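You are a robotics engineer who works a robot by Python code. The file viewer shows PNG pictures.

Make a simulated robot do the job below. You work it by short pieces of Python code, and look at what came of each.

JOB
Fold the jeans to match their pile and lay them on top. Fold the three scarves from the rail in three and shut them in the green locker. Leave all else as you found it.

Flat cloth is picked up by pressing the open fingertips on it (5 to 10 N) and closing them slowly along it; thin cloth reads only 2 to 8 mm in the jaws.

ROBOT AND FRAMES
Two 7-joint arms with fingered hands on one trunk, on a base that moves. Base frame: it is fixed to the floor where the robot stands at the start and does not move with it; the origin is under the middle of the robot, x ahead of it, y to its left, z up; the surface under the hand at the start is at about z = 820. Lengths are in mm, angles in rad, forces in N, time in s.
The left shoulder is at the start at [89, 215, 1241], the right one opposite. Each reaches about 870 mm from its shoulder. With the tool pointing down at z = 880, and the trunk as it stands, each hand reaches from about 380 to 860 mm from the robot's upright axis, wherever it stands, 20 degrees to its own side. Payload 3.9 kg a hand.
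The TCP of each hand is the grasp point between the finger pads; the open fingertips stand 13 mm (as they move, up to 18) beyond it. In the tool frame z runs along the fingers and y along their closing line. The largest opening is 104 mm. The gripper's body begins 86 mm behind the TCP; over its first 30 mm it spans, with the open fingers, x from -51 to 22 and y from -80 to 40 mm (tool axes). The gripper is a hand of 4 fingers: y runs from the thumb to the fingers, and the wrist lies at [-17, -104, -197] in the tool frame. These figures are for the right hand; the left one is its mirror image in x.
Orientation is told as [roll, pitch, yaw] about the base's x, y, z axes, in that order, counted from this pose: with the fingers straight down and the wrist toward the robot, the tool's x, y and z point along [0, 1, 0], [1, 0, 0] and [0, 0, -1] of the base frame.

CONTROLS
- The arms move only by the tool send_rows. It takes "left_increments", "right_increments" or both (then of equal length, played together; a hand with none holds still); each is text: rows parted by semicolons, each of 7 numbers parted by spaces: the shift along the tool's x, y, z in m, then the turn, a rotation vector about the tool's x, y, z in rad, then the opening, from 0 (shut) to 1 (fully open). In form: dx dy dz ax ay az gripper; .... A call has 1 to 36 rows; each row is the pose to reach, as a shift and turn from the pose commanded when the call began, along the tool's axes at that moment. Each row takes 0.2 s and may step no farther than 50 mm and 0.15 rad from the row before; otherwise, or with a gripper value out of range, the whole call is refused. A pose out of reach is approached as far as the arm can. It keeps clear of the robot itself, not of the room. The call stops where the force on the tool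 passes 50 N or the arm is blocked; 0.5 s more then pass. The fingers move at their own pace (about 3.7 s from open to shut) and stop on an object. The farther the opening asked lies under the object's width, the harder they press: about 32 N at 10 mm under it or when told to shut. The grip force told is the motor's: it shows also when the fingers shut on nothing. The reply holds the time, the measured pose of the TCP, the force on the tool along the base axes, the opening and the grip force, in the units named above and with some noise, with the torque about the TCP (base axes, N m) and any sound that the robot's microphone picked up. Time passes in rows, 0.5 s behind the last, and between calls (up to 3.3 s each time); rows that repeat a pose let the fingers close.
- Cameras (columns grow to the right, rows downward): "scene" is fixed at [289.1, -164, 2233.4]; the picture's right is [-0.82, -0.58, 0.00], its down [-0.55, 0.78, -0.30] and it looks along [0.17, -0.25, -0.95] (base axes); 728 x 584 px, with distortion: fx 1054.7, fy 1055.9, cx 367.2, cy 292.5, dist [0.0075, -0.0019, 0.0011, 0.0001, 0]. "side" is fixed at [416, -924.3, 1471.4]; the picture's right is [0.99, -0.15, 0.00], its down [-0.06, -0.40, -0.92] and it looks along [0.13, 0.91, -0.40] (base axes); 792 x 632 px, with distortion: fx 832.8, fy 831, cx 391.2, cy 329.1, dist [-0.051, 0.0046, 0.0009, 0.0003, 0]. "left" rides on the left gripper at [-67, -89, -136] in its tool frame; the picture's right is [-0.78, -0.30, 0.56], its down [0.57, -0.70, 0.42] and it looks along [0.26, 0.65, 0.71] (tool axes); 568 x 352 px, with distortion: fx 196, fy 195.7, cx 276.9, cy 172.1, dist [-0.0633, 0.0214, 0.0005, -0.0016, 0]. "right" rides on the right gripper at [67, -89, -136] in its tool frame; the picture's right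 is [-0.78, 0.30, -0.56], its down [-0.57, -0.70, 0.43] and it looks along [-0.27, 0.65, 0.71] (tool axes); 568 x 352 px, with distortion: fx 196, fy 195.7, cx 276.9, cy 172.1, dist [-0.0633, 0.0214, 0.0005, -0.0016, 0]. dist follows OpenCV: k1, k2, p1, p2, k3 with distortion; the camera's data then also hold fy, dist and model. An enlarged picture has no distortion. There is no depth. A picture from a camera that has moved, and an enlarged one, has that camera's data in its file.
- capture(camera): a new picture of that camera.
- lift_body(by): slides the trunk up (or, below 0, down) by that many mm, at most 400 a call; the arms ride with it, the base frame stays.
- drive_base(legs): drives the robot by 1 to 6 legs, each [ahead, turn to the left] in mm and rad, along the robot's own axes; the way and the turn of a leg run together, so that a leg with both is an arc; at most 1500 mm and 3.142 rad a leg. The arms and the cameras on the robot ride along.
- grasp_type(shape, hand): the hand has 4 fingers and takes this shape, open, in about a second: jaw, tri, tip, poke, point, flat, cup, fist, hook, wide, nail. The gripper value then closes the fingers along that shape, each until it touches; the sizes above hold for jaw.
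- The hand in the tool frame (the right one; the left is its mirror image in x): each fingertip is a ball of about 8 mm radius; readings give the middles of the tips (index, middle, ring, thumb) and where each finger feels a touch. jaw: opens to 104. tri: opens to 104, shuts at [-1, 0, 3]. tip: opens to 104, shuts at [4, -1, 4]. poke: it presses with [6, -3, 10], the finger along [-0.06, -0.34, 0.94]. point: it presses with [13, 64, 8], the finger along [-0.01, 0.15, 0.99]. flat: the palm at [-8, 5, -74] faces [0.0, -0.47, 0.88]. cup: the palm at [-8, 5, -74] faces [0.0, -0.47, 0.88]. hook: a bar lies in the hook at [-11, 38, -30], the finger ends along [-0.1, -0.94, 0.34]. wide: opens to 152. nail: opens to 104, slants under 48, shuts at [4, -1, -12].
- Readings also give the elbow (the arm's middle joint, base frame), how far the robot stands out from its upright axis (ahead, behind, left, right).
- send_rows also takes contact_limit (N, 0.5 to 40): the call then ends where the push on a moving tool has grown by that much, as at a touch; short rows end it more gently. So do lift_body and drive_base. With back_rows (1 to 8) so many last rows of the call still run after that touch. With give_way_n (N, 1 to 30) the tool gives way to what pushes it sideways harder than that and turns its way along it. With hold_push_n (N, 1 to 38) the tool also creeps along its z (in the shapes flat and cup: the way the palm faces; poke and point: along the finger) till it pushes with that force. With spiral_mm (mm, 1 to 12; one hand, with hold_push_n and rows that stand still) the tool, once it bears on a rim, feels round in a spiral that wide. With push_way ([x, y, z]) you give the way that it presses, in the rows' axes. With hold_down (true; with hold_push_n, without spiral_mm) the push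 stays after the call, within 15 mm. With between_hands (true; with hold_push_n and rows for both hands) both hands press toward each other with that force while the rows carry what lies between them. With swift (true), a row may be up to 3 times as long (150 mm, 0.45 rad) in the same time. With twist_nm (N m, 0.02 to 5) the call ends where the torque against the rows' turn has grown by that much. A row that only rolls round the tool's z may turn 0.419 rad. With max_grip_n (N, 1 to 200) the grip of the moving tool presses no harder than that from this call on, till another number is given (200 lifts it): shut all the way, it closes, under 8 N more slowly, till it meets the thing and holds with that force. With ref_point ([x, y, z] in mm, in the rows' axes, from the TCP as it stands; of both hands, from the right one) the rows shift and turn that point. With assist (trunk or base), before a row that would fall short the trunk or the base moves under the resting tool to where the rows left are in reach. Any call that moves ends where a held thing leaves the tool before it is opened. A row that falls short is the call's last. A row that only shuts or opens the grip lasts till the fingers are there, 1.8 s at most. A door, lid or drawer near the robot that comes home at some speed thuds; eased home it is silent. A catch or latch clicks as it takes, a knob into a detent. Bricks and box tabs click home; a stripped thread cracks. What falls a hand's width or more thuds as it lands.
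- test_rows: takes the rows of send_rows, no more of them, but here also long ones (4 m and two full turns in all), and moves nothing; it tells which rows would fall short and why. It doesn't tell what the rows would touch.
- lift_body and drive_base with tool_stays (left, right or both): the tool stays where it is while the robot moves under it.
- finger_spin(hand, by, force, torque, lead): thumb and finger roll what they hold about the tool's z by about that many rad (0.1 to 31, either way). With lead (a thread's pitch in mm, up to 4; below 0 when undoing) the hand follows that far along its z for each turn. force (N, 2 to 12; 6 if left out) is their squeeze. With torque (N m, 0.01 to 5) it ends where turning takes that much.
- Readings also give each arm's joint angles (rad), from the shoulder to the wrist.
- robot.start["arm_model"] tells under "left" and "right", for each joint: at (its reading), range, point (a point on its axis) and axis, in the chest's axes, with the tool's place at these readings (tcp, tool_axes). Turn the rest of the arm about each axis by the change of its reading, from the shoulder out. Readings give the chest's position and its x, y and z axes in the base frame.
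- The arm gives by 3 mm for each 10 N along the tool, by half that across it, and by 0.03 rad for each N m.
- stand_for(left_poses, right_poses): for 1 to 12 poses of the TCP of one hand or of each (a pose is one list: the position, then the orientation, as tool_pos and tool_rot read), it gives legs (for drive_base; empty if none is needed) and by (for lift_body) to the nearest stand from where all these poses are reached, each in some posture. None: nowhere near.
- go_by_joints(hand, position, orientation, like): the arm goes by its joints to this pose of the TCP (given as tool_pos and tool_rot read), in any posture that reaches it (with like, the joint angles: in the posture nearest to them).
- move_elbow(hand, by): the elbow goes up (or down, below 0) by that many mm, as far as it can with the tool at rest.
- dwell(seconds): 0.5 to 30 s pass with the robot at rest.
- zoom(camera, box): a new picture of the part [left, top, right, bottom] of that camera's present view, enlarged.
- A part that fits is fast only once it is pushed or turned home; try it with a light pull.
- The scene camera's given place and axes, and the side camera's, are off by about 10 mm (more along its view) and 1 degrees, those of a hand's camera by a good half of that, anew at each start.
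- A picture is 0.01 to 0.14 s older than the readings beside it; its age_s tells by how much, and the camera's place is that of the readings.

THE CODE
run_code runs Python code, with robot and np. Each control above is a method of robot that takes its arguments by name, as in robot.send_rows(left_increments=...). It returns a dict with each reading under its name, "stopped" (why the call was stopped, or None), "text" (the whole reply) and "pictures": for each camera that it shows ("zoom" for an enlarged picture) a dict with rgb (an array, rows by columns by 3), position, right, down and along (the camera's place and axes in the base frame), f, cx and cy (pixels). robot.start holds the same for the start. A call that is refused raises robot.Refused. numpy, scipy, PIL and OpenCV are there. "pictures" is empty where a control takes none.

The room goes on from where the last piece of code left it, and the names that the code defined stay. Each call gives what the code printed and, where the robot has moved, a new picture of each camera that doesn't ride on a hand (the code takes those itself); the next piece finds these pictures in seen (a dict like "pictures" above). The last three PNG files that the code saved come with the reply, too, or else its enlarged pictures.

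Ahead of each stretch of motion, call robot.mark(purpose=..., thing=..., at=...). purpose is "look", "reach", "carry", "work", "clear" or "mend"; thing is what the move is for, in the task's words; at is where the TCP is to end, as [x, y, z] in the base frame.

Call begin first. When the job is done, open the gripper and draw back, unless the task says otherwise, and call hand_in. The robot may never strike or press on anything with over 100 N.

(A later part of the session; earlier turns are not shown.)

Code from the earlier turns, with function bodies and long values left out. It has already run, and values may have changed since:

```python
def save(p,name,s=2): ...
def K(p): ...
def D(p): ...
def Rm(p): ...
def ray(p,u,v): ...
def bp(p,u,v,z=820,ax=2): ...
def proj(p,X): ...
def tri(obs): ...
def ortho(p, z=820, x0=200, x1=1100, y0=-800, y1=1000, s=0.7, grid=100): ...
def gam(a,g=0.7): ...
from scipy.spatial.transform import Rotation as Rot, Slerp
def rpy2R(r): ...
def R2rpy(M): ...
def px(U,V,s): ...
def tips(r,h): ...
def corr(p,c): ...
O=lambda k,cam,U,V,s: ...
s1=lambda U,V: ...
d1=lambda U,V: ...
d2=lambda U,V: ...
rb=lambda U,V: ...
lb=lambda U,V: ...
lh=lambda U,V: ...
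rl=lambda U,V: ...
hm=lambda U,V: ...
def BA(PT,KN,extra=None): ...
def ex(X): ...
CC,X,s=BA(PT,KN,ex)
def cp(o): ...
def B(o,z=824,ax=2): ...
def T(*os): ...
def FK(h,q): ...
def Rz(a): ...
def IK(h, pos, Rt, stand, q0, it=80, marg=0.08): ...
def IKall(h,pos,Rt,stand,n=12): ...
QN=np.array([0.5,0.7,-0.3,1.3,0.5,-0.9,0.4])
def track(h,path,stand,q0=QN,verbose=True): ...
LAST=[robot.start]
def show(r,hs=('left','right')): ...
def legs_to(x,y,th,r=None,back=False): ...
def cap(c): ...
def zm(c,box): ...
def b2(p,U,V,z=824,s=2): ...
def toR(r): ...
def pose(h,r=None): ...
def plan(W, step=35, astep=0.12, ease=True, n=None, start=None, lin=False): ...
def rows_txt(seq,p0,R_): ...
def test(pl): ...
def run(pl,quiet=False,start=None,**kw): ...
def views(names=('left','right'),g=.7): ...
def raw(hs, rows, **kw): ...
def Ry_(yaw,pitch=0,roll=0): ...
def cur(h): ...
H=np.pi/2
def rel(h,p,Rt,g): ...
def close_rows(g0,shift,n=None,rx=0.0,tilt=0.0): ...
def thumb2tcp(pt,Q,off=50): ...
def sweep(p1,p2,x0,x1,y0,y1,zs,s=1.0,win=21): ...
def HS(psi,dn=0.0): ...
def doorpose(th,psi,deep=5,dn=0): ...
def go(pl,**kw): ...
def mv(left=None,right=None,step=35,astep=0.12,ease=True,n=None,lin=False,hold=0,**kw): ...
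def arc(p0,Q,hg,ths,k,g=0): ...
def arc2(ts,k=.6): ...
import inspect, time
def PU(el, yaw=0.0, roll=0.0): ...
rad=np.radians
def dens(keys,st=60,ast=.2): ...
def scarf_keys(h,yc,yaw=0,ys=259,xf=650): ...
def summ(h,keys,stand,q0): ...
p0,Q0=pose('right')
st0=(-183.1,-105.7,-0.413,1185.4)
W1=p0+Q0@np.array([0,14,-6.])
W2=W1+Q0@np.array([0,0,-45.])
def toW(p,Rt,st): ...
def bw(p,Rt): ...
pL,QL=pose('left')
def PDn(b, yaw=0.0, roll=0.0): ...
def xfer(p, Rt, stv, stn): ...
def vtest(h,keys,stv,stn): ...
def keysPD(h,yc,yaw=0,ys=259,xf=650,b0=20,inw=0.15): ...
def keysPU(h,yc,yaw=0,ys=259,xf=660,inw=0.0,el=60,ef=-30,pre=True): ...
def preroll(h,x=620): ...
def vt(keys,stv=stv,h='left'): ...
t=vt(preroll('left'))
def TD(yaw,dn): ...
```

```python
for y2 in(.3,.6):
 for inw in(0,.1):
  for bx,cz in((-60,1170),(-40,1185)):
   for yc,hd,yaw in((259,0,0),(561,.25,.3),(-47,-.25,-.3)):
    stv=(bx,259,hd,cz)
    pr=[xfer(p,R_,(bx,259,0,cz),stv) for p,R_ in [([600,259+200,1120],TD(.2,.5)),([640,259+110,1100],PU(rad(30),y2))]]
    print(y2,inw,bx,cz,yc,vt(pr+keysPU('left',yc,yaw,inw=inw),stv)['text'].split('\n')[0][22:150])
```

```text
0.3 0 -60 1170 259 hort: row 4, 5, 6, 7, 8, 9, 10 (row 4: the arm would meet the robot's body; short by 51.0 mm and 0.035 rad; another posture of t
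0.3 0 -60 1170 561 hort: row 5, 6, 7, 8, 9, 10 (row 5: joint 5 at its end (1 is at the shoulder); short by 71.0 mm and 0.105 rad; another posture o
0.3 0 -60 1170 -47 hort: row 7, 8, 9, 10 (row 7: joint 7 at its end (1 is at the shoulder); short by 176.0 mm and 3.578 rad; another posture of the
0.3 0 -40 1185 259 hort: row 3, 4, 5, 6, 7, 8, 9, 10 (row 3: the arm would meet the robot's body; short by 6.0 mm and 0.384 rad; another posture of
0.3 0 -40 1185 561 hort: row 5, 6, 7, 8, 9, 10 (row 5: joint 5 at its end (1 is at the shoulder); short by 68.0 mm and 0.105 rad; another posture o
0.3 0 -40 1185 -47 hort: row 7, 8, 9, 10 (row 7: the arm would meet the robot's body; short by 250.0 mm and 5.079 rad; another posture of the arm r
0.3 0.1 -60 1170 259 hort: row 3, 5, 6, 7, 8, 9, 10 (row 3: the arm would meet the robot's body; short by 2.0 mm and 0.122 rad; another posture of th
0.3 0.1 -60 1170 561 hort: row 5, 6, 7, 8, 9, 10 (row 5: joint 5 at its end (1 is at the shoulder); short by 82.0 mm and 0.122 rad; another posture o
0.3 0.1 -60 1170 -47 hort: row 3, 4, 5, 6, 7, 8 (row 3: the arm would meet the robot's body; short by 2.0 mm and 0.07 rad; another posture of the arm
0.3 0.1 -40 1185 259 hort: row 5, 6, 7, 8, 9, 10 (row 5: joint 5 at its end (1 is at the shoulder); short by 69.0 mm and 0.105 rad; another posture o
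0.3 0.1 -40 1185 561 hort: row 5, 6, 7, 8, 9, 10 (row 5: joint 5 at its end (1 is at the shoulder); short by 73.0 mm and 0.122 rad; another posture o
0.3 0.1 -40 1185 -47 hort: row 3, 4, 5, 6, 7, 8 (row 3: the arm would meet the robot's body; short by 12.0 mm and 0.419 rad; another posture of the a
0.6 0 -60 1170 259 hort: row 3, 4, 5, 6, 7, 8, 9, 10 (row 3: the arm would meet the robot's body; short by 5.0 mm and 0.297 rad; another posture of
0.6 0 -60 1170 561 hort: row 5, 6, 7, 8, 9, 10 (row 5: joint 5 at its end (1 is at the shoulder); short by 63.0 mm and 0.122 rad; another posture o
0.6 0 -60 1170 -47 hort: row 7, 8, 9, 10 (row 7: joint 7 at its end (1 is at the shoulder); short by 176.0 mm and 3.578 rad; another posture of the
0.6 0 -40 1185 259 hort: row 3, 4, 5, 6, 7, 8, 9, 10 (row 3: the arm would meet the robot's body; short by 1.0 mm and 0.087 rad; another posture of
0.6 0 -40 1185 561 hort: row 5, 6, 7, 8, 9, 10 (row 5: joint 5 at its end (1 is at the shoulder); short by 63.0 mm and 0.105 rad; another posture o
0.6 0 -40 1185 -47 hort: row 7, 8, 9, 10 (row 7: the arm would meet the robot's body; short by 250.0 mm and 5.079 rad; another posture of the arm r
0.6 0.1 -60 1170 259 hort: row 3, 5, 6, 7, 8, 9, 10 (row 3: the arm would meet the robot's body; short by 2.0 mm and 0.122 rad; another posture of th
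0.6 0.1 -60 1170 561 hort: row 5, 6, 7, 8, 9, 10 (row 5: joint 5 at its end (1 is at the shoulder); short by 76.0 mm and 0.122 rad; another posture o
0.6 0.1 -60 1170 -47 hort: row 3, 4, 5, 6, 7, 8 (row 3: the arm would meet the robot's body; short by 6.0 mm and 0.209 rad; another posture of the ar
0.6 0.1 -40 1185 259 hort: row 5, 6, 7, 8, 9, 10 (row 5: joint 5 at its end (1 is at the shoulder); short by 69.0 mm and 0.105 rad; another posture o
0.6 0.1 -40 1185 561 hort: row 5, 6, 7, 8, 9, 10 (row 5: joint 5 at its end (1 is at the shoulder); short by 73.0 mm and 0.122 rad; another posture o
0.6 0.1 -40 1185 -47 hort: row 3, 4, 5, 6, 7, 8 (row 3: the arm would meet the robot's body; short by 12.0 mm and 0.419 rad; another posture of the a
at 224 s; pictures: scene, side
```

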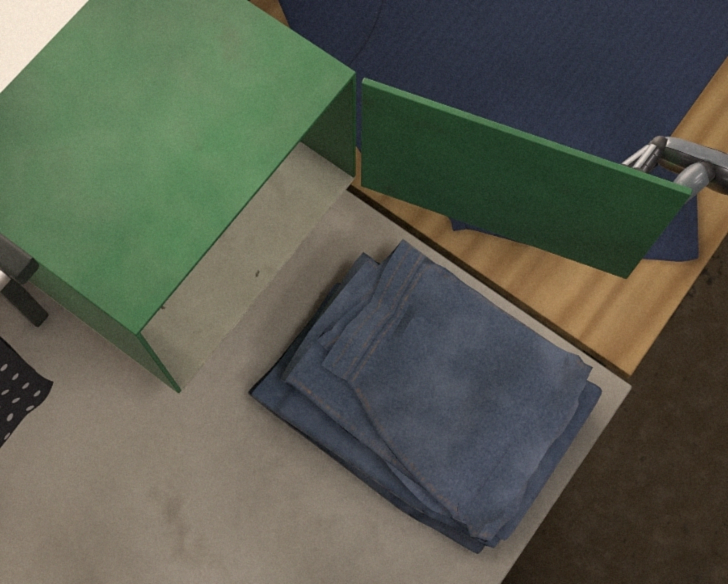

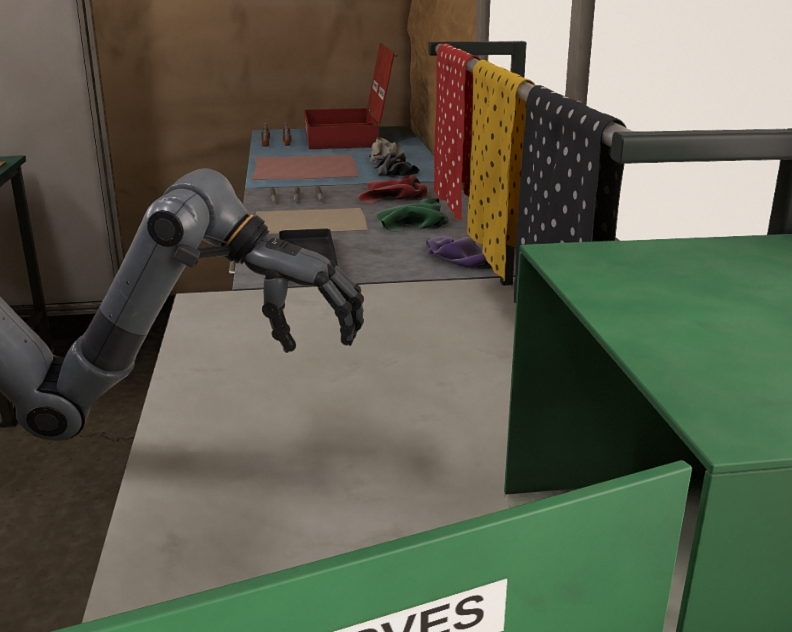

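```python
def short(t):
    s=t['text'].split('\n')[0]
    return 'OK' if s.startswith('every') else s[28:].split('; another')[0].split('; with assist')[0].replace(' (1 is at the shoulder)','')[:95]
def keysPU2(yc,yaw=0,ys=259,xf=660,inw=0.0,el=25,s=1):
    d=s*98;i=-s*inw
    return [([680,yc+d,1060],PU(rad(el),yaw+i)),([735,yc+d,1075],PU(rad(el),yaw+i)),([650,yc*.8+ys*.2+d,1300],PU(rad(el),yaw*.8+i)),([570,(yc+ys)/2+d,1640],PU(rad(30),yaw/2+i)),
      ([xf,ys+d,1410],PU(rad(10),i)),([xf-200,ys+d,1200],PU(rad(0),i)),([xf+10,ys+d,1010],PU(rad(-10),i)),([xf-180,ys+d,850],PU(rad(-35),i))]
for el in(20,35):
 for inw in(0,-.07):
  for bx,cz in((-120,1185),(-100,1130)):
   for yc,hd,yaw in((259,0,0),(561,.25,.3),(-47,-.25,-.3)):
    stv=(bx,259,hd,cz)
    pr=[xfer(p,R_,(bx,259,0,cz),stv) for p,R_ in [([bx+660,259+200,cz-40],TD(.2,.5)),([bx+700,259+130,cz-60],PU(rad(15),.3))]]
    print(el,inw,bx,cz,yc,short(vt(pr+keysPU2(yc,yaw,inw=inw,el=el),stv)))
```

```text
20 0 -120 1185 259 row 3, 4, 5, 6, 7, 8, 9, 10 (row 3: the arm would meet the robot's body; short by 8.0 mm and 0.
20 0 -120 1185 561 row 3, 4, 5, 6, 7, 8, 9, 10 (row 3: the arm would meet the robot's body; short by 5.0 mm and 0.
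20 0 -120 1185 -47 row 3, 4, 5, 6, 7, 8, 9, 10 (row 3: the arm would meet the robot's body; short by 17.0 mm and 0
20 0 -100 1130 259 row 3, 4, 5, 6, 7, 8, 9, 10 (row 3: the arm would meet the robot's body; short by 5.0 mm and 0.
20 0 -100 1130 561 row 3, 4, 5, 6, 7, 8, 9, 10 (row 3: the arm would meet the robot's body; short by 4.0 mm and 0.
20 0 -100 1130 -47 row 3, 4, 5, 6, 7, 8, 9, 10 (row 3: the arm would meet the robot's body; short by 15.0 mm and 0
20 -0.07 -120 1185 259 row 3, 4, 5, 6, 7, 8, 9, 10 (row 3: the arm would meet the robot's body; short by 10.0 mm and 0
20 -0.07 -120 1185 561 row 5 (row 5: joint 3 at its end; short by 218.0 mm and 5.515 rad
20 -0.07 -120 1185 -47 row 3, 4, 5, 6, 7, 8, 9, 10 (row 3: the arm would meet the robot's body; short by 20.0 mm and 0
20 -0.07 -100 1130 259 row 3, 4, 5, 6, 7, 8, 9, 10 (row 3: the arm would meet the robot's body; short by 6.0 mm and 0.
20 -0.07 -100 1130 561 row 5 (row 5: the arm is stretched; short by 195.0 mm and 4.922 rad
20 -0.07 -100 1130 -47 row 3, 4, 5, 6, 7, 8, 9, 10 (row 3: the arm would meet the robot's body; short by 17.0 mm and 0
35 0 -120 1185 259 row 3, 4, 5, 6, 7, 8, 9, 10 (row 3: the arm would meet the robot's body; short by 8.0 mm and 0.
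35 0 -120 1185 561 row 3, 4, 5, 6, 7, 8, 9, 10 (row 3: the arm would meet the robot's body; short by 5.0 mm and 0.
35 0 -120 1185 -47 row 3, 4, 5, 6, 7, 8, 9, 10 (row 3: the arm would meet the robot's body; short by 18.0 mm and 0
35 0 -100 1130 259 row 3, 4, 5, 6, 7, 8, 9, 10 (row 3: the arm would meet the robot's body; short by 5.0 mm and 0.
35 0 -100 1130 561 row 3, 4, 5, 6, 7, 8, 9, 10 (row 3: the arm would meet the robot's body; short by 4.0 mm and 0.
35 0 -100 1130 -47 row 3, 4, 5, 6, 7, 8, 9, 10 (row 3: the arm would meet the robot's body; short by 15.0 mm and 0
35 -0.07 -120 1185 259 row 3, 4, 5, 6, 7, 8, 9, 10 (row 3: the arm would meet the robot's body; short by 11.0 mm and 0
35 -0.07 -120 1185 561 row 4, 5, 6, 7, 8, 9, 10 (row 4: the arm is stretched; short by 15.0 mm and 0.0 rad
35 -0.07 -120 1185 -47 row 3, 4, 5, 6, 7, 8, 9, 10 (row 3: the arm would meet the robot's body; short by 21.0 mm and 0
35 -0.07 -100 1130 259 row 3, 4, 5, 6, 7, 8, 9, 10 (row 3: the arm would meet the robot's body; short by 7.0 mm and 0.
35 -0.07 -100 1130 561 row 5 (row 5: joint 3 at its end; short by 200.0 mm and 5.061 rad
35 -0.07 -100 1130 -47 row 3, 4, 5, 6, 7, 8, 9, 10 (row 3: the arm would meet the robot's body; short by 18.0 mm and 0
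at 224 s; pictures: scene, side
```

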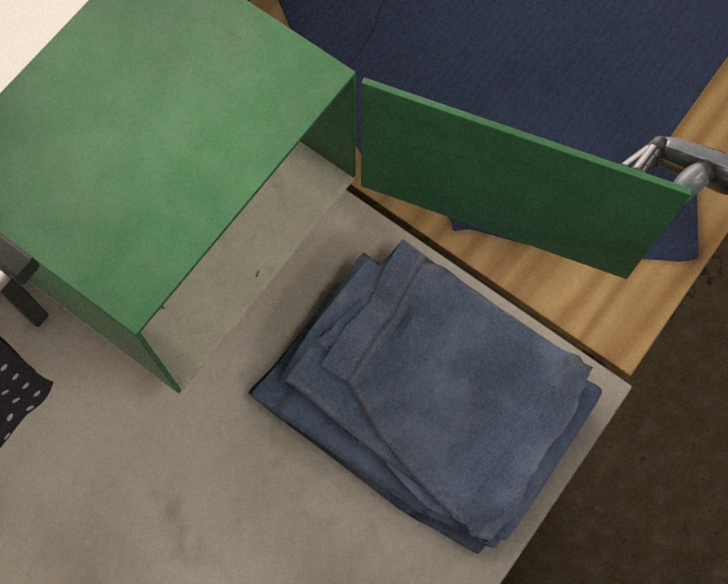

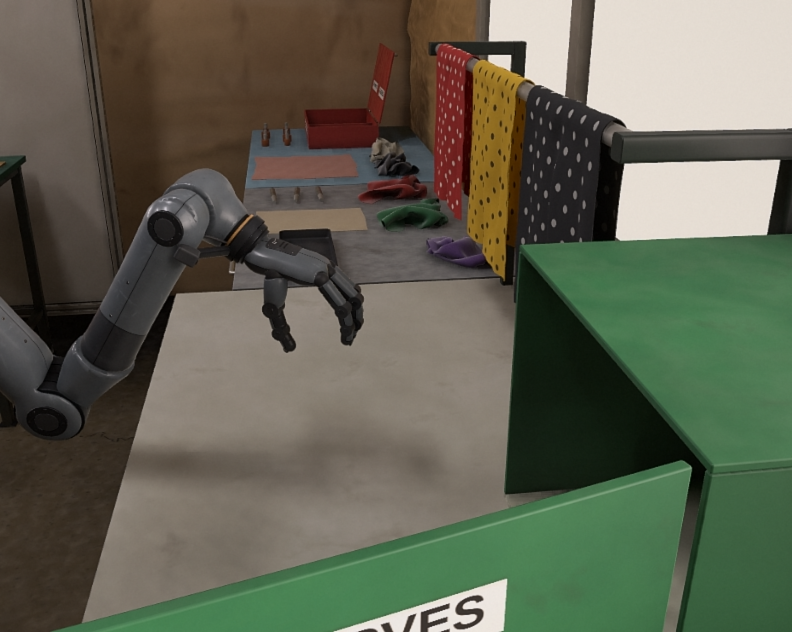

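```python
def keysPD2(yc,yg,yp,yl,b0=20,ys=259,xf=660,s=1,bx=-40):
    d=s*98
    return [([560,(yc*.7+ys*.3)+d,1100],PDn(rad(-30),yp)),([660,yc+d,1080],PDn(rad(b0-5),yp)),([735,yc+d,1077],PDn(rad(b0),yg)),([640,yc*.8+ys*.2+d,1300],PDn(rad(10),yl)),([570,(yc+ys)/2+d,1620],PDn(rad(0),yl*.5)),
      ([xf,ys+d,1410],PDn(rad(-25),-s*.1)),([xf-200,ys+d,1200],PDn(rad(-55),-s*.1)),([xf+10,ys+d,1010],PDn(rad(-50),-s*.1)),([xf-180,ys+d,850],PDn(rad(-55),-s*.1))]
t0=time.time()
for name,yc,stv,ycs in(('yellow',259,(-40,259,0,1140),(-.5,-.35,-.2,-.1,0)),('outer',561,(-10,259,.25,1120),(-.1,.05,.2,.3,.4)),('inner',-47,(-10,259,-.25,1120),(-.9,-.75,-.6,-.5,-.4))):
    for y in ycs:
        print(name,y,short(vt(keysPD2(yc,y,y,y),stv)))
print(time.time()-t0)
```

```text
yellow -0.5 OK
yellow -0.35 OK
yellow -0.2 OK
yellow -0.1 OK
yellow 0 OK
outer -0.1 OK
outer 0.05 OK
outer 0.2 OK
outer 0.3 OK
outer 0.4 OK
inner -0.9 row 7, 8 (row 7: the arm would meet the robot's body; short by 39.0 mm and 0.07 rad
inner -0.75 row 7, 8 (row 7: the arm would meet the robot's body; short by 39.0 mm and 0.07 rad
inner -0.6 row 3, 7, 8, 9 (row 3: joint 7 at its end; short by 9.0 mm and 0.017 rad
inner -0.5 row 7, 8 (row 7: joint 4, 6 at its end; short by 76.0 mm and 0.14 rad
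inner -0.4 row 7, 8 (row 7: the arm would meet the robot's body; short by 39.0 mm and 0.07 rad
5.45203709602356
at 224 s; pictures: scene, side
```

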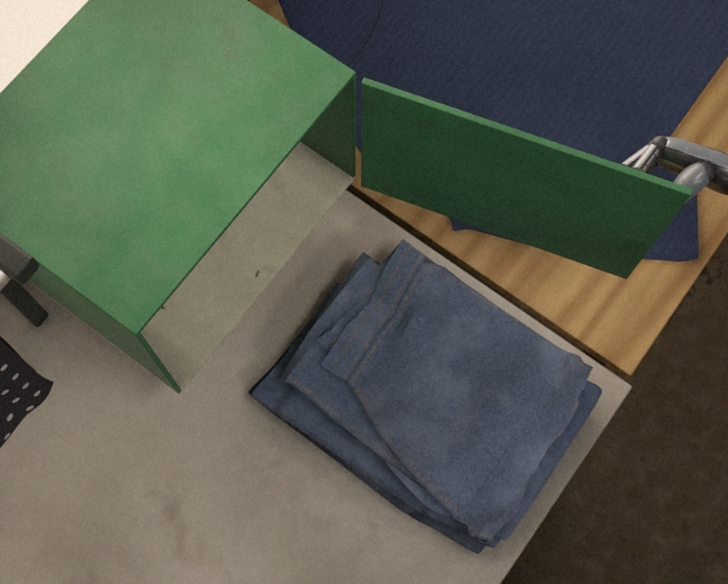

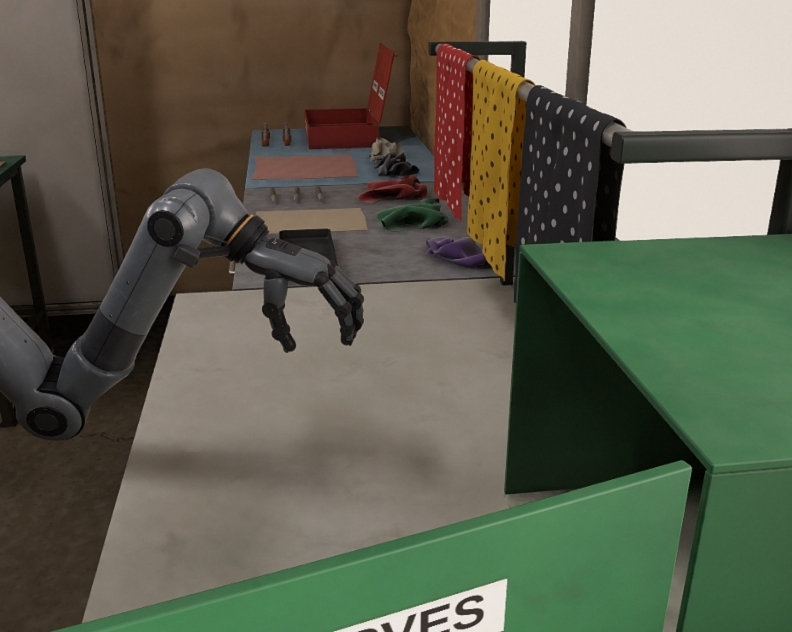

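```python
pe,Qe=bw([600,130,1110],PDn(rad(-35),-.2))
S1=Slerp([0,1],Rot.from_matrix([QL,Qe]))
Lk=[(pL+(pe-pL)*f,S1(f).as_matrix(),.7) for f in(.25,.45,.7,1)]
plA=plan({'right':[(W1,Q0,.36)]},n=7,ease=False,lin=True)
plB=plan({'right':[(W2,HS(1.12,.25),.36),([215,-770,1122],HS(.85,.25),.36),([130,-662,1140],HS(.6,.3),.7)]},28,.1,start={'right':(W1,Q0)})
plR=plA['right']+plB['right']
pl={'right':plR,'left':plan({'left':[(pe,Qe,.7)]},n=len(plR))['left']}
for i,(p,R_,g) in enumerate(pl['right'][:12]): print(i,(Q0.T@(p-p0)).round(0),g)
robot.mark(purpose='clear',thing='door of the green locker',at=[130,-662,1140])
r=go(pl)
if r: print(r['text'][-300:])
```

```text
0 [-0.  2. -1.] 0.36
1 [ 0.  4. -2.] 0.36
2 [-0.  6. -3.] 0.36
3 [ 0.  8. -3.] 0.36
4 [-0. 10. -4.] 0.36
5 [ 0. 12. -5.] 0.36
6 [-0. 14. -6.] 0.36
7 [  1.  17. -22.] 0.36
8 [  0.  16. -48.] 0.36
9 [ -3.   2. -59.] 0.36
10 [ -8. -24. -71.] 0.36
11 [-12. -53. -81.] 0.36
t 228.1 stopped: None base [-183.1, -105.7, -0.415] chest [-185.9, -104.8, 1186.1]
  right [129.0, -662.1, 1141.2] [1.272, -0.002, -0.969] F [0.6, -0.9, -0.1] T [0.04, 0.01, 0.17] gap 69.6 gf 0.2 q [ 1.66  2.35 -2.1   2.26  0.62  0.23  2.26] elb [-397.0, -535.9, 1262.0]
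  left [417.8, -227.8, 1111.0] [0.002, -0.96, -0.614] F [-0.1, 0.2, -0.4] T [-0.04, -0.06, -0.02] gap 70.3 gf 0.1 q [ 0.15  0.23 -0.32  2.26 -0.22 -0.77  0.41] elb [57.1, 90.9, 909.1]
  + left joints allow a turn about the tool's z of [5.236, -0.349]
  + right joints allow a turn about the tool's z of [0.349, -6.109]
urn about the tool's z of: [0.349, -6.109]
trunk travel left (down, up): [-639.0, 301.0]
robot x, y, heading: [-183.1, -105.7, -0.415]
stands out: [640.0, 240.0, 340.0, 550.0]
chest position: [-185.9, -104.8, 1186.1]
chest axes: [[0.9153, -0.4028, -0.0001], [0.4028, 0.9153, 0.0], [0.0001, 0.0, 1.0]]
at 228 s; pictures: scene, side
```

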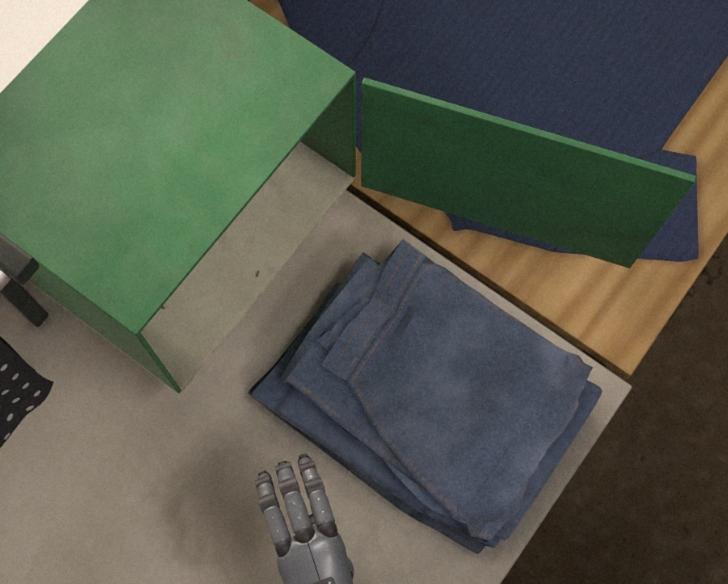

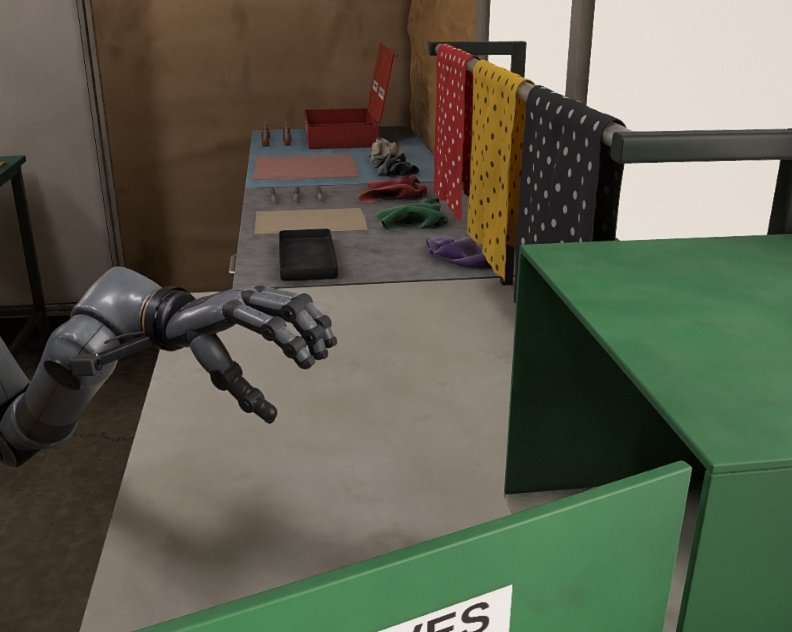

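```python
robot.mark(purpose='reach',thing='yellow scarf',at=[560,160,1100])
lg=legs_to(-45,259,0);print(lg)
r=show(robot.drive_base(legs=lg))
b=r['robot x, y, heading'];st1=(b[0],b[1],b[2],r['chest position'][2])
qe=cur('right');tgt=([570,135,1100],PDn(rad(-30),.2))
q1,e,er,pts=IK('right',*tgt,st1,[0.15,0.3,-0.3,2.2,-0.2,-0.8,0.4]);print(q1.round(2),e,er,pts[3])
for f in np.linspace(0,1,11):
    x,Rr,pts,axs=FK('right',qe+(q1-qe)*f);o_=np.array([st1[0],st1[1],st1[3]]);print(round(f,1),(x+o_).round(0),'elb',(pts[3]+o_).round(0),'wr',(pts[5]+o_).round(0))
t=test(plan({'right':[tgt]}))
```

```text
[[0, 1.6238142866700933], [389.9714092084188, 0], [0, -1.2088142866700937]]
t 237.5 stopped: None base [-34.0, 249.9, -0.074] chest [-30.4, 251.1, 1186.2]
  left [579.3, 338.9, 1110.7] [0.002, -0.96, -0.27] F [0.1, 0.0, -0.1] T [0.01, -0.01, -0.01] gap 70.3 gf 0.0 q [ 0.15  0.23 -0.32  2.26 -0.21 -0.77  0.41] elb [132.1, 517.2, 908.9]
  right [453.5, -168.0, 1140.5] [1.272, -0.002, -0.633] F [1.0, -0.8, 0.0] T [0.02, 0.04, 0.2] gap 69.6 gf 0.1 q [ 1.67  2.36 -2.11  2.26  0.63  0.22  2.25] elb [-85.0, -225.9, 1261.1]
[ 0.19  0.31 -0.47  2.12 -0.46 -0.59  0.73] 0.02224841710701139 5.4486016669665824e-05 [ 98.263 -54.579 916.671]
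0.0 [ 478. -134. 1141.] elb [ -54. -230. 1261.] wr [ 287. -241. 1182.]
0.1 [ 502.  -69. 1103.] elb [   2. -242. 1281.] wr [ 335. -193. 1186.]
0.2 [ 513.    2. 1062.] elb [  62. -248. 1281.] wr [ 373. -132. 1172.]
0.3 [ 514.   78. 1027.] elb [ 117. -246. 1260.] wr [ 395.  -66. 1150.]
0.4 [ 506.  155. 1007.] elb [ 164. -238. 1222.] wr [ 402.   -0. 1129.]
0.5 [ 495.  225. 1005.] elb [ 196. -222. 1171.] wr [ 396.   57. 1114.]
0.6 [ 489.  281. 1025.] elb [ 212. -199. 1112.] wr [ 385.  102. 1108.]
0.7 [ 495.  310. 1059.] elb [ 210. -170. 1052.] wr [ 374.  130. 1111.]
0.8 [ 517.  304. 1094.] elb [ 192. -134.  996.] wr [ 368.  139. 1117.]
0.9 [ 548.  259. 1113.] elb [160. -91. 950.] wr [ 367.  129. 1118.]
1.0 [ 577.  180. 1100.] elb [120. -44. 917.] wr [ 367.  104. 1108.]
TEST 14 right hand would fall short: row 9, 10, 11, 12, 13, 14 (row 9: joint 2, 5 at its end (1 is at the shoulder); short by 19.0 mm and 0.07 rad; another posture of the arm reaches the last pose; with assist the robot looks for a place from which the rows are in reach)
right fingertips at the last pose, as now bent (base frame): [[593.0, 150.0, 1136.0], [597.0, 129.0, 1136.0], [598.0, 107.0, 1138.0], [550.0, 131.0, 1060.0]]
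at 237 s; pictures: scene, side
```

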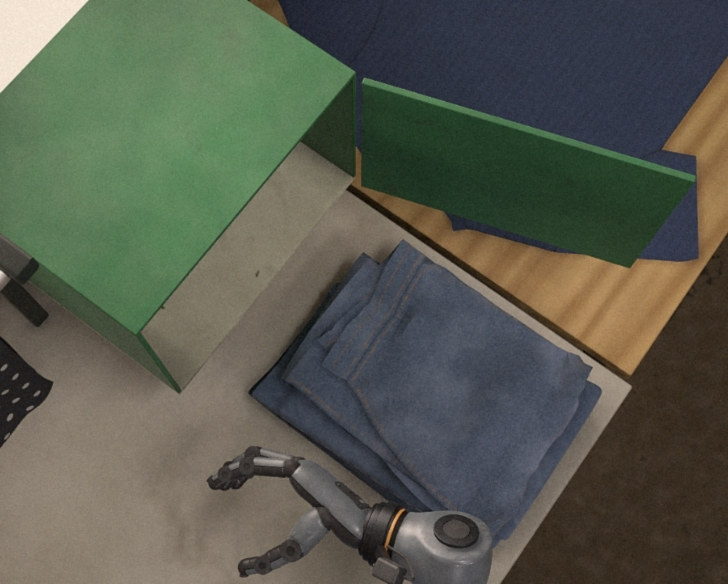

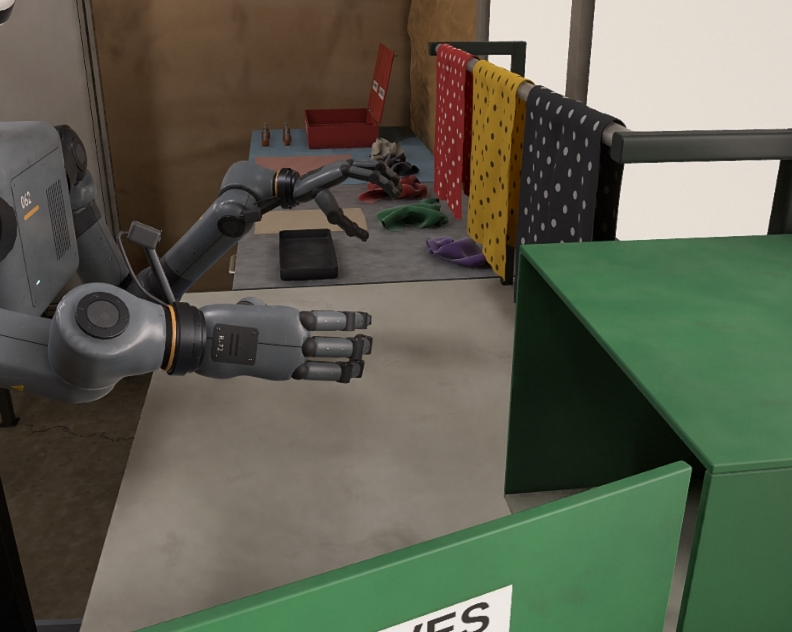

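```python
Vs={c:cap(c) for c in('left','right','side')}
zs=zm('side',[440,200,560,310])
save(gam(Vs['left']['rgb'],.8),'left.png',2.5);save(gam(Vs['right']['rgb'],.8),'right.png',2.5);save(gam(zs['rgb'],.8),'zs.png',1.5);print(zs['rgb'].shape)
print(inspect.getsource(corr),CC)
```

```text
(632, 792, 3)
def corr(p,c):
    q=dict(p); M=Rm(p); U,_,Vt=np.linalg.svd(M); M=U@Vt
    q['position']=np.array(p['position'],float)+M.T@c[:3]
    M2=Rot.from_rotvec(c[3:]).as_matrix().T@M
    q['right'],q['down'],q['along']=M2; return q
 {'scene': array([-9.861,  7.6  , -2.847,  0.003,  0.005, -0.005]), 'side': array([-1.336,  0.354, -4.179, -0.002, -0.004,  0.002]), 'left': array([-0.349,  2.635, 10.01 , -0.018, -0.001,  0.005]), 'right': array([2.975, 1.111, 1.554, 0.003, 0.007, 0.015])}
at 237 s; pictures: left.png, right.png, zs.png
```

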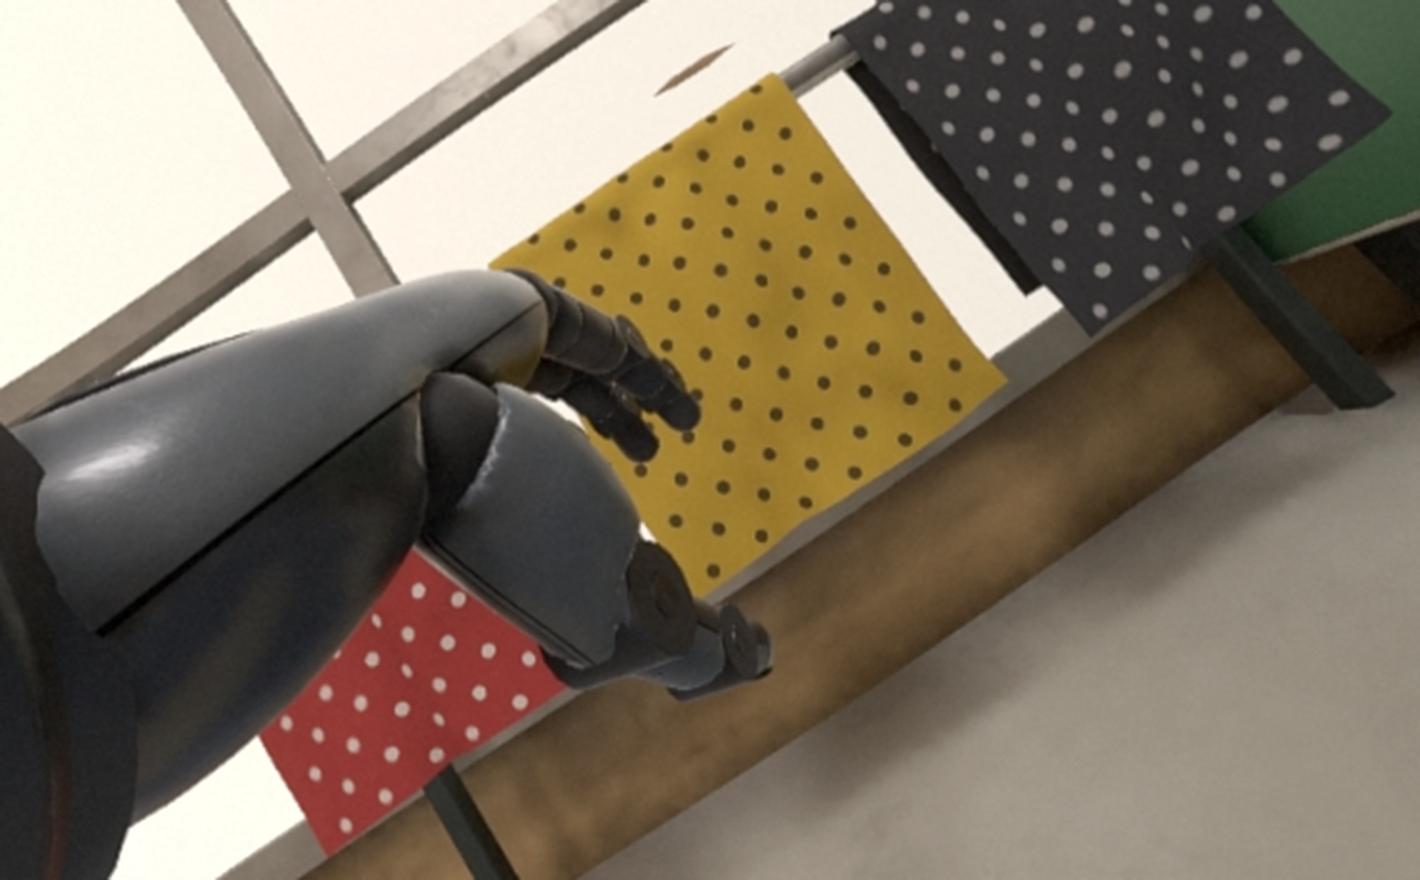

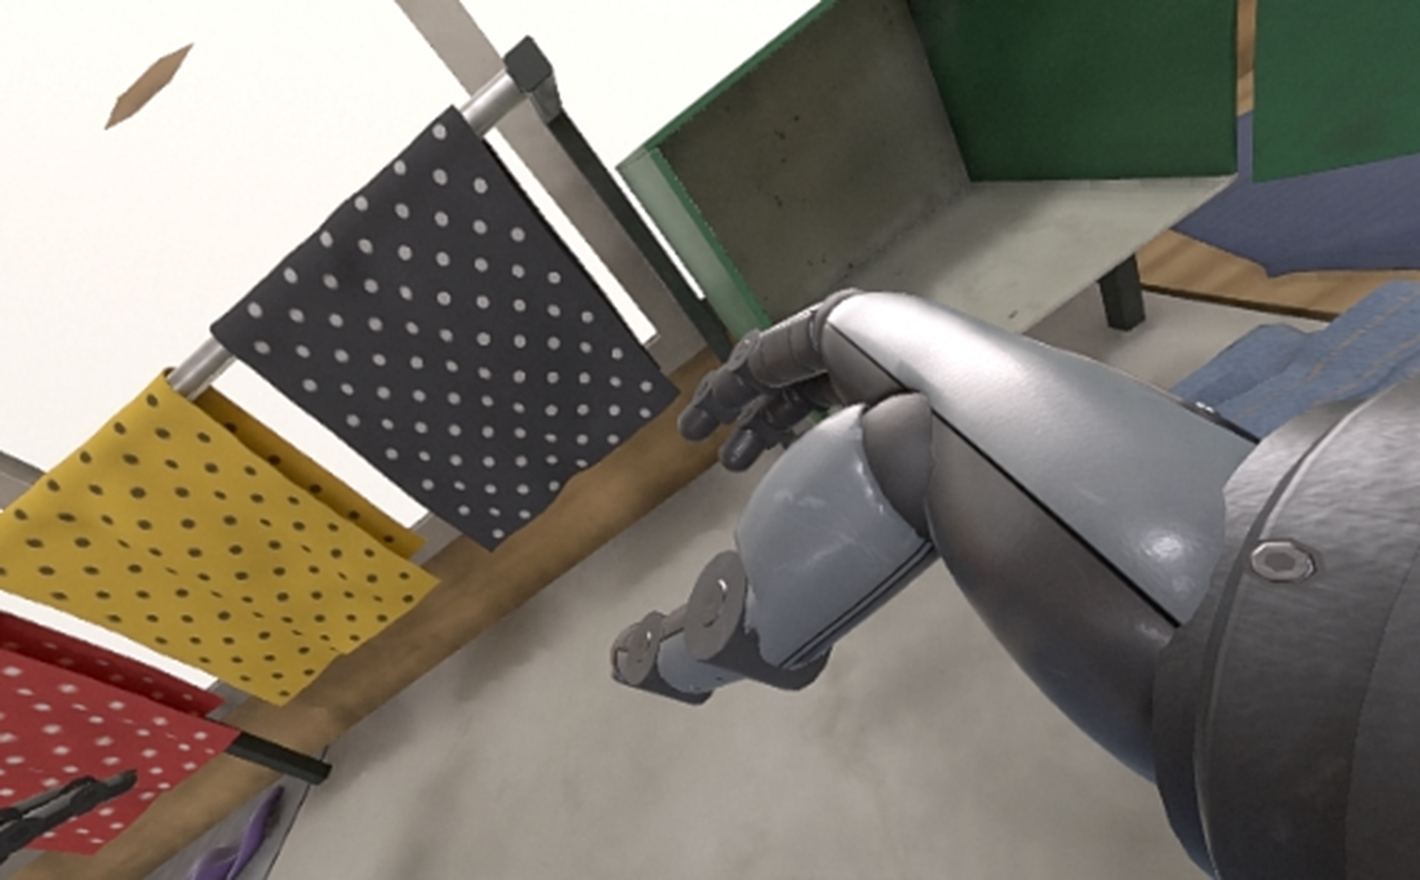

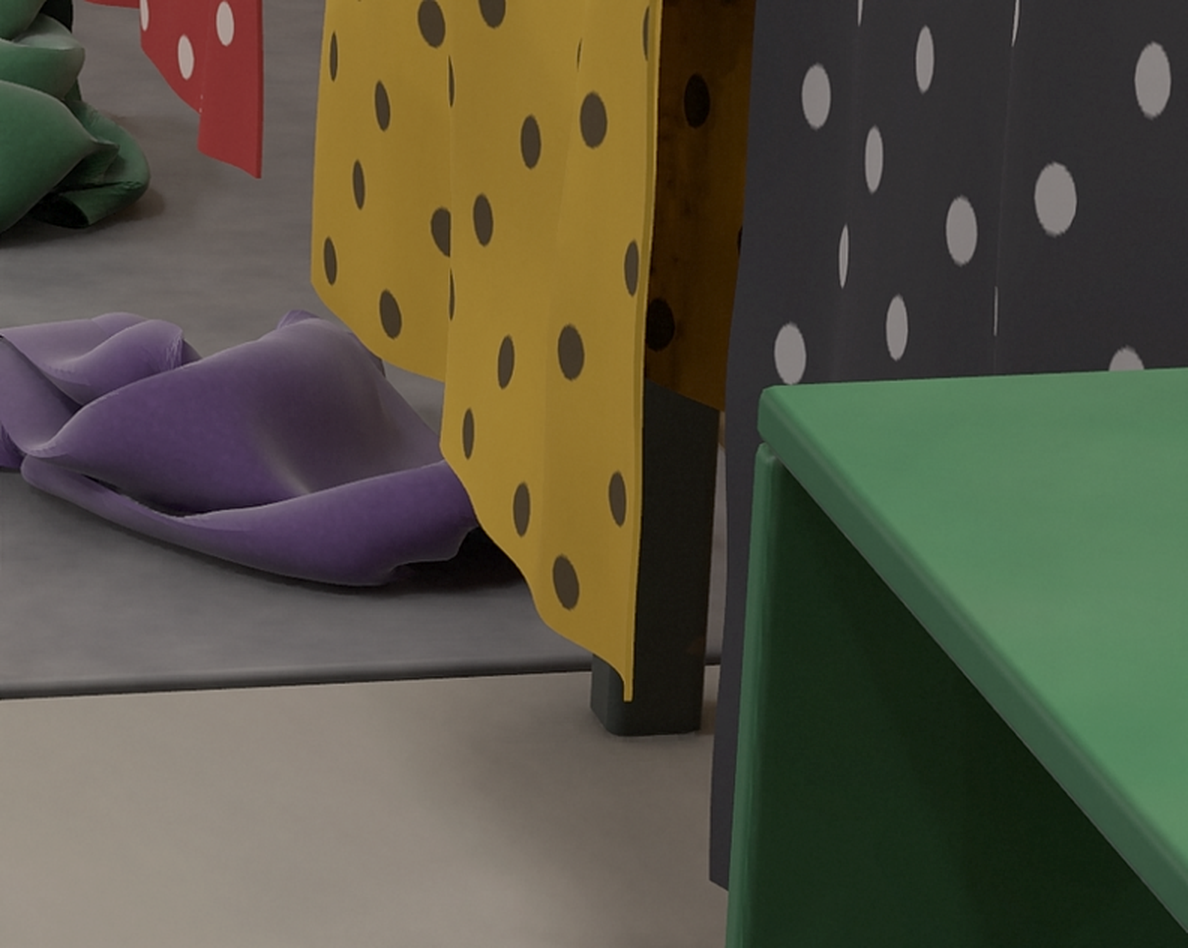

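```python
L_,R__=Vs['left'],Vs['right']
def T(*obs): return tri([(p,*px(u,v,s)) for p,u,v,s in obs])
print('Y right',T((L_,1008,380,2.5),(R__,441,581,2.5)),T((L_,1008,380,2.5),(R__,441,581,2.5),(zs,628,701,1.5)))
print('Y left',T((R__,281,707,2.5),(zs,311,283,1.5)),T((L_,700,598,2.5),(R__,281,707,2.5),(zs,311,283,1.5)))
print('B left',T((L_,1092,338,2.5),(R__,493,551,2.5)),T((L_,1092,338,2.5),(R__,493,551,2.5),(zs,710,881,1.5)))
print('B right',T((L_,1393,113,2.5),(R__,680,390,2.5)))
print('R left',T((L_,329,856,2.5),(R__,93,855,2.5)),'R right',T((R__,241,732,2.5),(zs,261,178,1.5)))
print('Y back right',bp(R__,*px(425,542,2.5),137,1),'B back left',bp(L_,*px(1028,295,2.5),72,1),'R back right',bp(R__,*px(226,701,2.5),443,1))
for tg in (([650,155,1080],PDn(rad(15),.2)),([620,140,1085],PDn(rad(5),.2))):
    q1,e,er,pts=IK('right',*tg,st1,[0.5,0.2,-0.2,1.3,0.2,0.9,0.2]);print(q1.round(2),e,er,pts[3])
    for f in np.linspace(0,1,11):
        x,Rr,pts,axs=FK('right',qe+(q1-qe)*f);o_=np.array([st1[0],st1[1],st1[3]]);W_=lambda v:(Rz(st1[2])@v+o_).round(0);print(round(f,1),W_(x),'elb',W_(pts[3]),'wr',W_(pts[5]))
```

```text
Y right (array([ 739.6,  134.1, 1059.6]), [1.8, 1.8]) (array([ 733.1,  134.7, 1060.4]), [2.8, 5.2, 4.6])
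Y left (array([ 726.3,  356.2, 1066.8]), [3.0, 3.0]) (array([ 736.3,  379.6, 1058.8]), [2.7, 6.9, 4.9])
B left (array([ 738.9,   71.5, 1050. ]), [1.7, 1.7]) (array([ 730.9,   73.1, 1051.9]), [3.8, 6.1, 5.6])
B right (array([ 743.8, -176.1, 1058.5]), [0.6, 0.6])
R left (array([ 775. ,  736.2, 1047.3]), [3.3, 3.3]) R right (array([ 728.8,  412.3, 1071.6]), [3.5, 3.5])
Y back right [ 779.71   137.    1090.929] B back left [ 760.083   72.    1094.52 ] R back right [ 772.211  443.    1097.981]
[ 0.38  0.06 -0.43  1.39  0.43  0.81 -0.34] 0.11467450364794206 0.0003496155536886997 [155.361  17.169 927.105]
0.0 [ 449. -170. 1141.] elb [ -90. -227. 1261.] wr [ 250. -263. 1182.]
0.1 [ 486. -115. 1129.] elb [ -27. -246. 1281.] wr [ 312. -240. 1191.]
0.2 [ 517.  -46. 1112.] elb [  39. -254. 1280.] wr [ 372. -199. 1185.]
0.3 [ 538.   33. 1096.] elb [ 102. -252. 1258.] wr [ 423. -146. 1166.]
0.4 [ 550.  112. 1089.] elb [ 156. -240. 1219.] wr [ 462.  -87. 1141.]
0.5 [ 556.  182. 1095.] elb [ 196. -218. 1166.] wr [ 487.  -30. 1115.]
0.6 [ 563.  233. 1113.] elb [ 218. -185. 1108.] wr [ 502.   19. 1089.]
0.7 [ 578.  255. 1136.] elb [ 223. -144. 1048.] wr [ 510.   56. 1062.]
0.8 [ 602.  246. 1148.] elb [212. -96. 995.] wr [ 513.   79. 1029.]
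0.9 [ 630.  209. 1133.] elb [188. -41. 954.] wr [509.  94. 985.]
1.0 [ 650.  155. 1080.] elb [155.  17. 927.] wr [494. 106. 928.]
[ 0.18 -0.   -0.35  1.71  0.31  0.45 -0.31] 0.05962393197229651 0.00018531385991882884 [100.317  30.799 906.628]
0.0 [ 449. -170. 1141.] elb [ -90. -227. 1261.] wr [ 250. -263. 1182.]
0.1 [ 482. -103. 1116.] elb [ -26. -246. 1282.] wr [ 311. -228. 1186.]
0.2 [ 505.  -23. 1086.] elb [  42. -255. 1278.] wr [ 367. -176. 1172.]
0.3 [ 514.   65. 1060.] elb [ 105. -253. 1251.] wr [ 408. -112. 1146.]
0.4 [ 512.  152. 1048.] elb [ 156. -241. 1204.] wr [ 434.  -46. 1117.]
0.5 [ 507.  227. 1057.] elb [ 190. -218. 1144.] wr [ 446.   15. 1094.]
0.6 [ 508.  279. 1084.] elb [ 203. -184. 1079.] wr [ 450.   64. 1077.]
0.7 [ 524.  297. 1119.] elb [ 197. -141. 1016.] wr [ 452.   94. 1062.]
0.8 [ 555.  277. 1143.] elb [174. -89. 963.] wr [ 454.  105. 1044.]
0.9 [ 593.  220. 1137.] elb [140. -31. 925.] wr [ 452.  100. 1012.]
1.0 [ 620.  140. 1085.] elb [100.  31. 907.] wr [440.  86. 964.]
at 237 s; pictures: none, as the robot has not moved
```

```python
tg=([595,55,1100],PDn(rad(-25),.2))
q1,e,er,pts=IK('right',*tg,st1,[0.15,0.3,-0.3,2.2,-0.2,-0.8,0.4]);print(q1.round(2),e,er,pts[3])
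mx=[]
for f in np.linspace(0,1,11):
    x,Rr,pts,axs=FK('right',qe+(q1-qe)*f);o_=np.array([st1[0],st1[1],st1[3]]);W_=lambda v:(Rz(st1[2])@v+o_).round(0);mx.append(W_(x))
print(np.array(mx).max(0),np.array(mx).min(0))
robot.mark(purpose='reach',thing='yellow scarf',at=tg[0])
r=show(robot.go_by_joints(hand='right',position=list(map(float,tg[0])),orientation=list(map(float,R2rpy(tg[1]))),like=list(map(float,q1))))
```

```text
[ 0.14  0.34 -0.27  2.05 -0.25 -0.35  0.59] 0.007361524909998955 2.884537330834743e-05 [ 85.664 -69.791 918.297]
[ 595.  241. 1141.] [ 449. -170. 1041.]
t 240.1 stopped: None base [-34.0, 249.9, -0.072] chest [-30.8, 250.6, 1186.8]
  left [579.0, 338.8, 1110.9] [0.002, -0.96, -0.27] F [0.3, 0.2, -0.2] T [0.0, -0.03, -0.05] gap 70.3 gf 0.2 q [ 0.14  0.23 -0.32  2.26 -0.21 -0.77  0.41] elb [130.9, 517.0, 910.0]
  right [595.5, 55.6, 1100.1] [0.004, -1.129, 0.194] F [2.3, -1.2, 0.1] T [0.0, 0.0, 0.31] gap 69.6 gf 0.0 q [ 1.03  1.41 -1.42  2.   -0.94 -0.85  2.43] elb [156.9, -242.0, 1197.2]
at 240 s; pictures: scene, side
```

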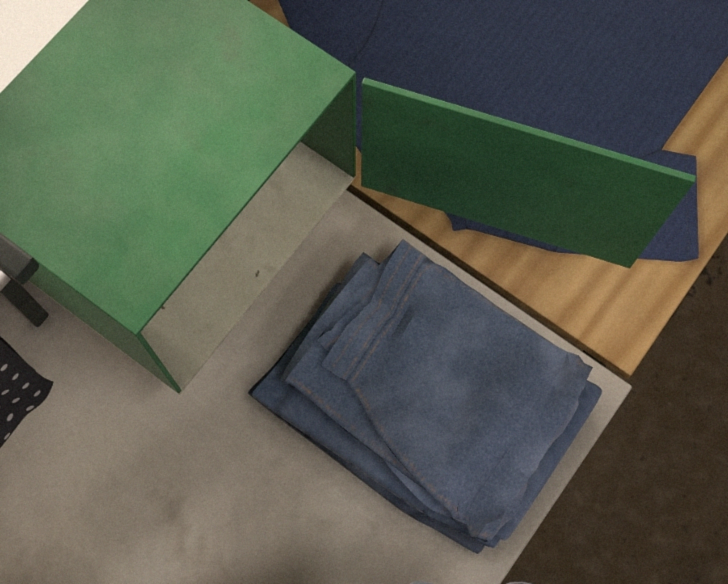

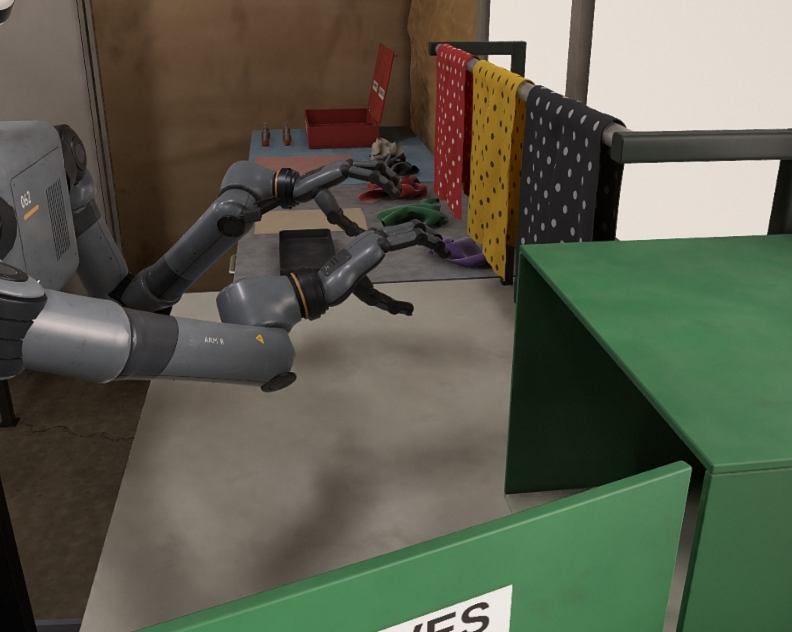

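```python
def tk(W):
    t=robot.test_rows(**{h+'_increments':rows_txt([(np.array(p,float),R_,.5) for p,R_ in k],*pose(h)) for h,k in W.items()});return t['text'].split('fingertips')[0][:420]
for y in(.1,.25,.4):
    kR=keysPD2(256,y,y,y,s=-1)[1:];kL=keysPD2(256,-y,-y,-y,s=1)[1:]
    print(y,tk({'left':kL,'right':kR}))
```

```text
0.1 every row is in reach
left 
0.25 right hand would fall short: row 2 (row 2: joint 7 at its end (1 is at the shoulder); short by 27.0 mm and 0.035 rad; another posture of the arm reaches the last pose; with assist the robot looks for a place from which the rows are in reach)
left 
0.4 every row is in reach
left
at 240 s; pictures: scene, side
```

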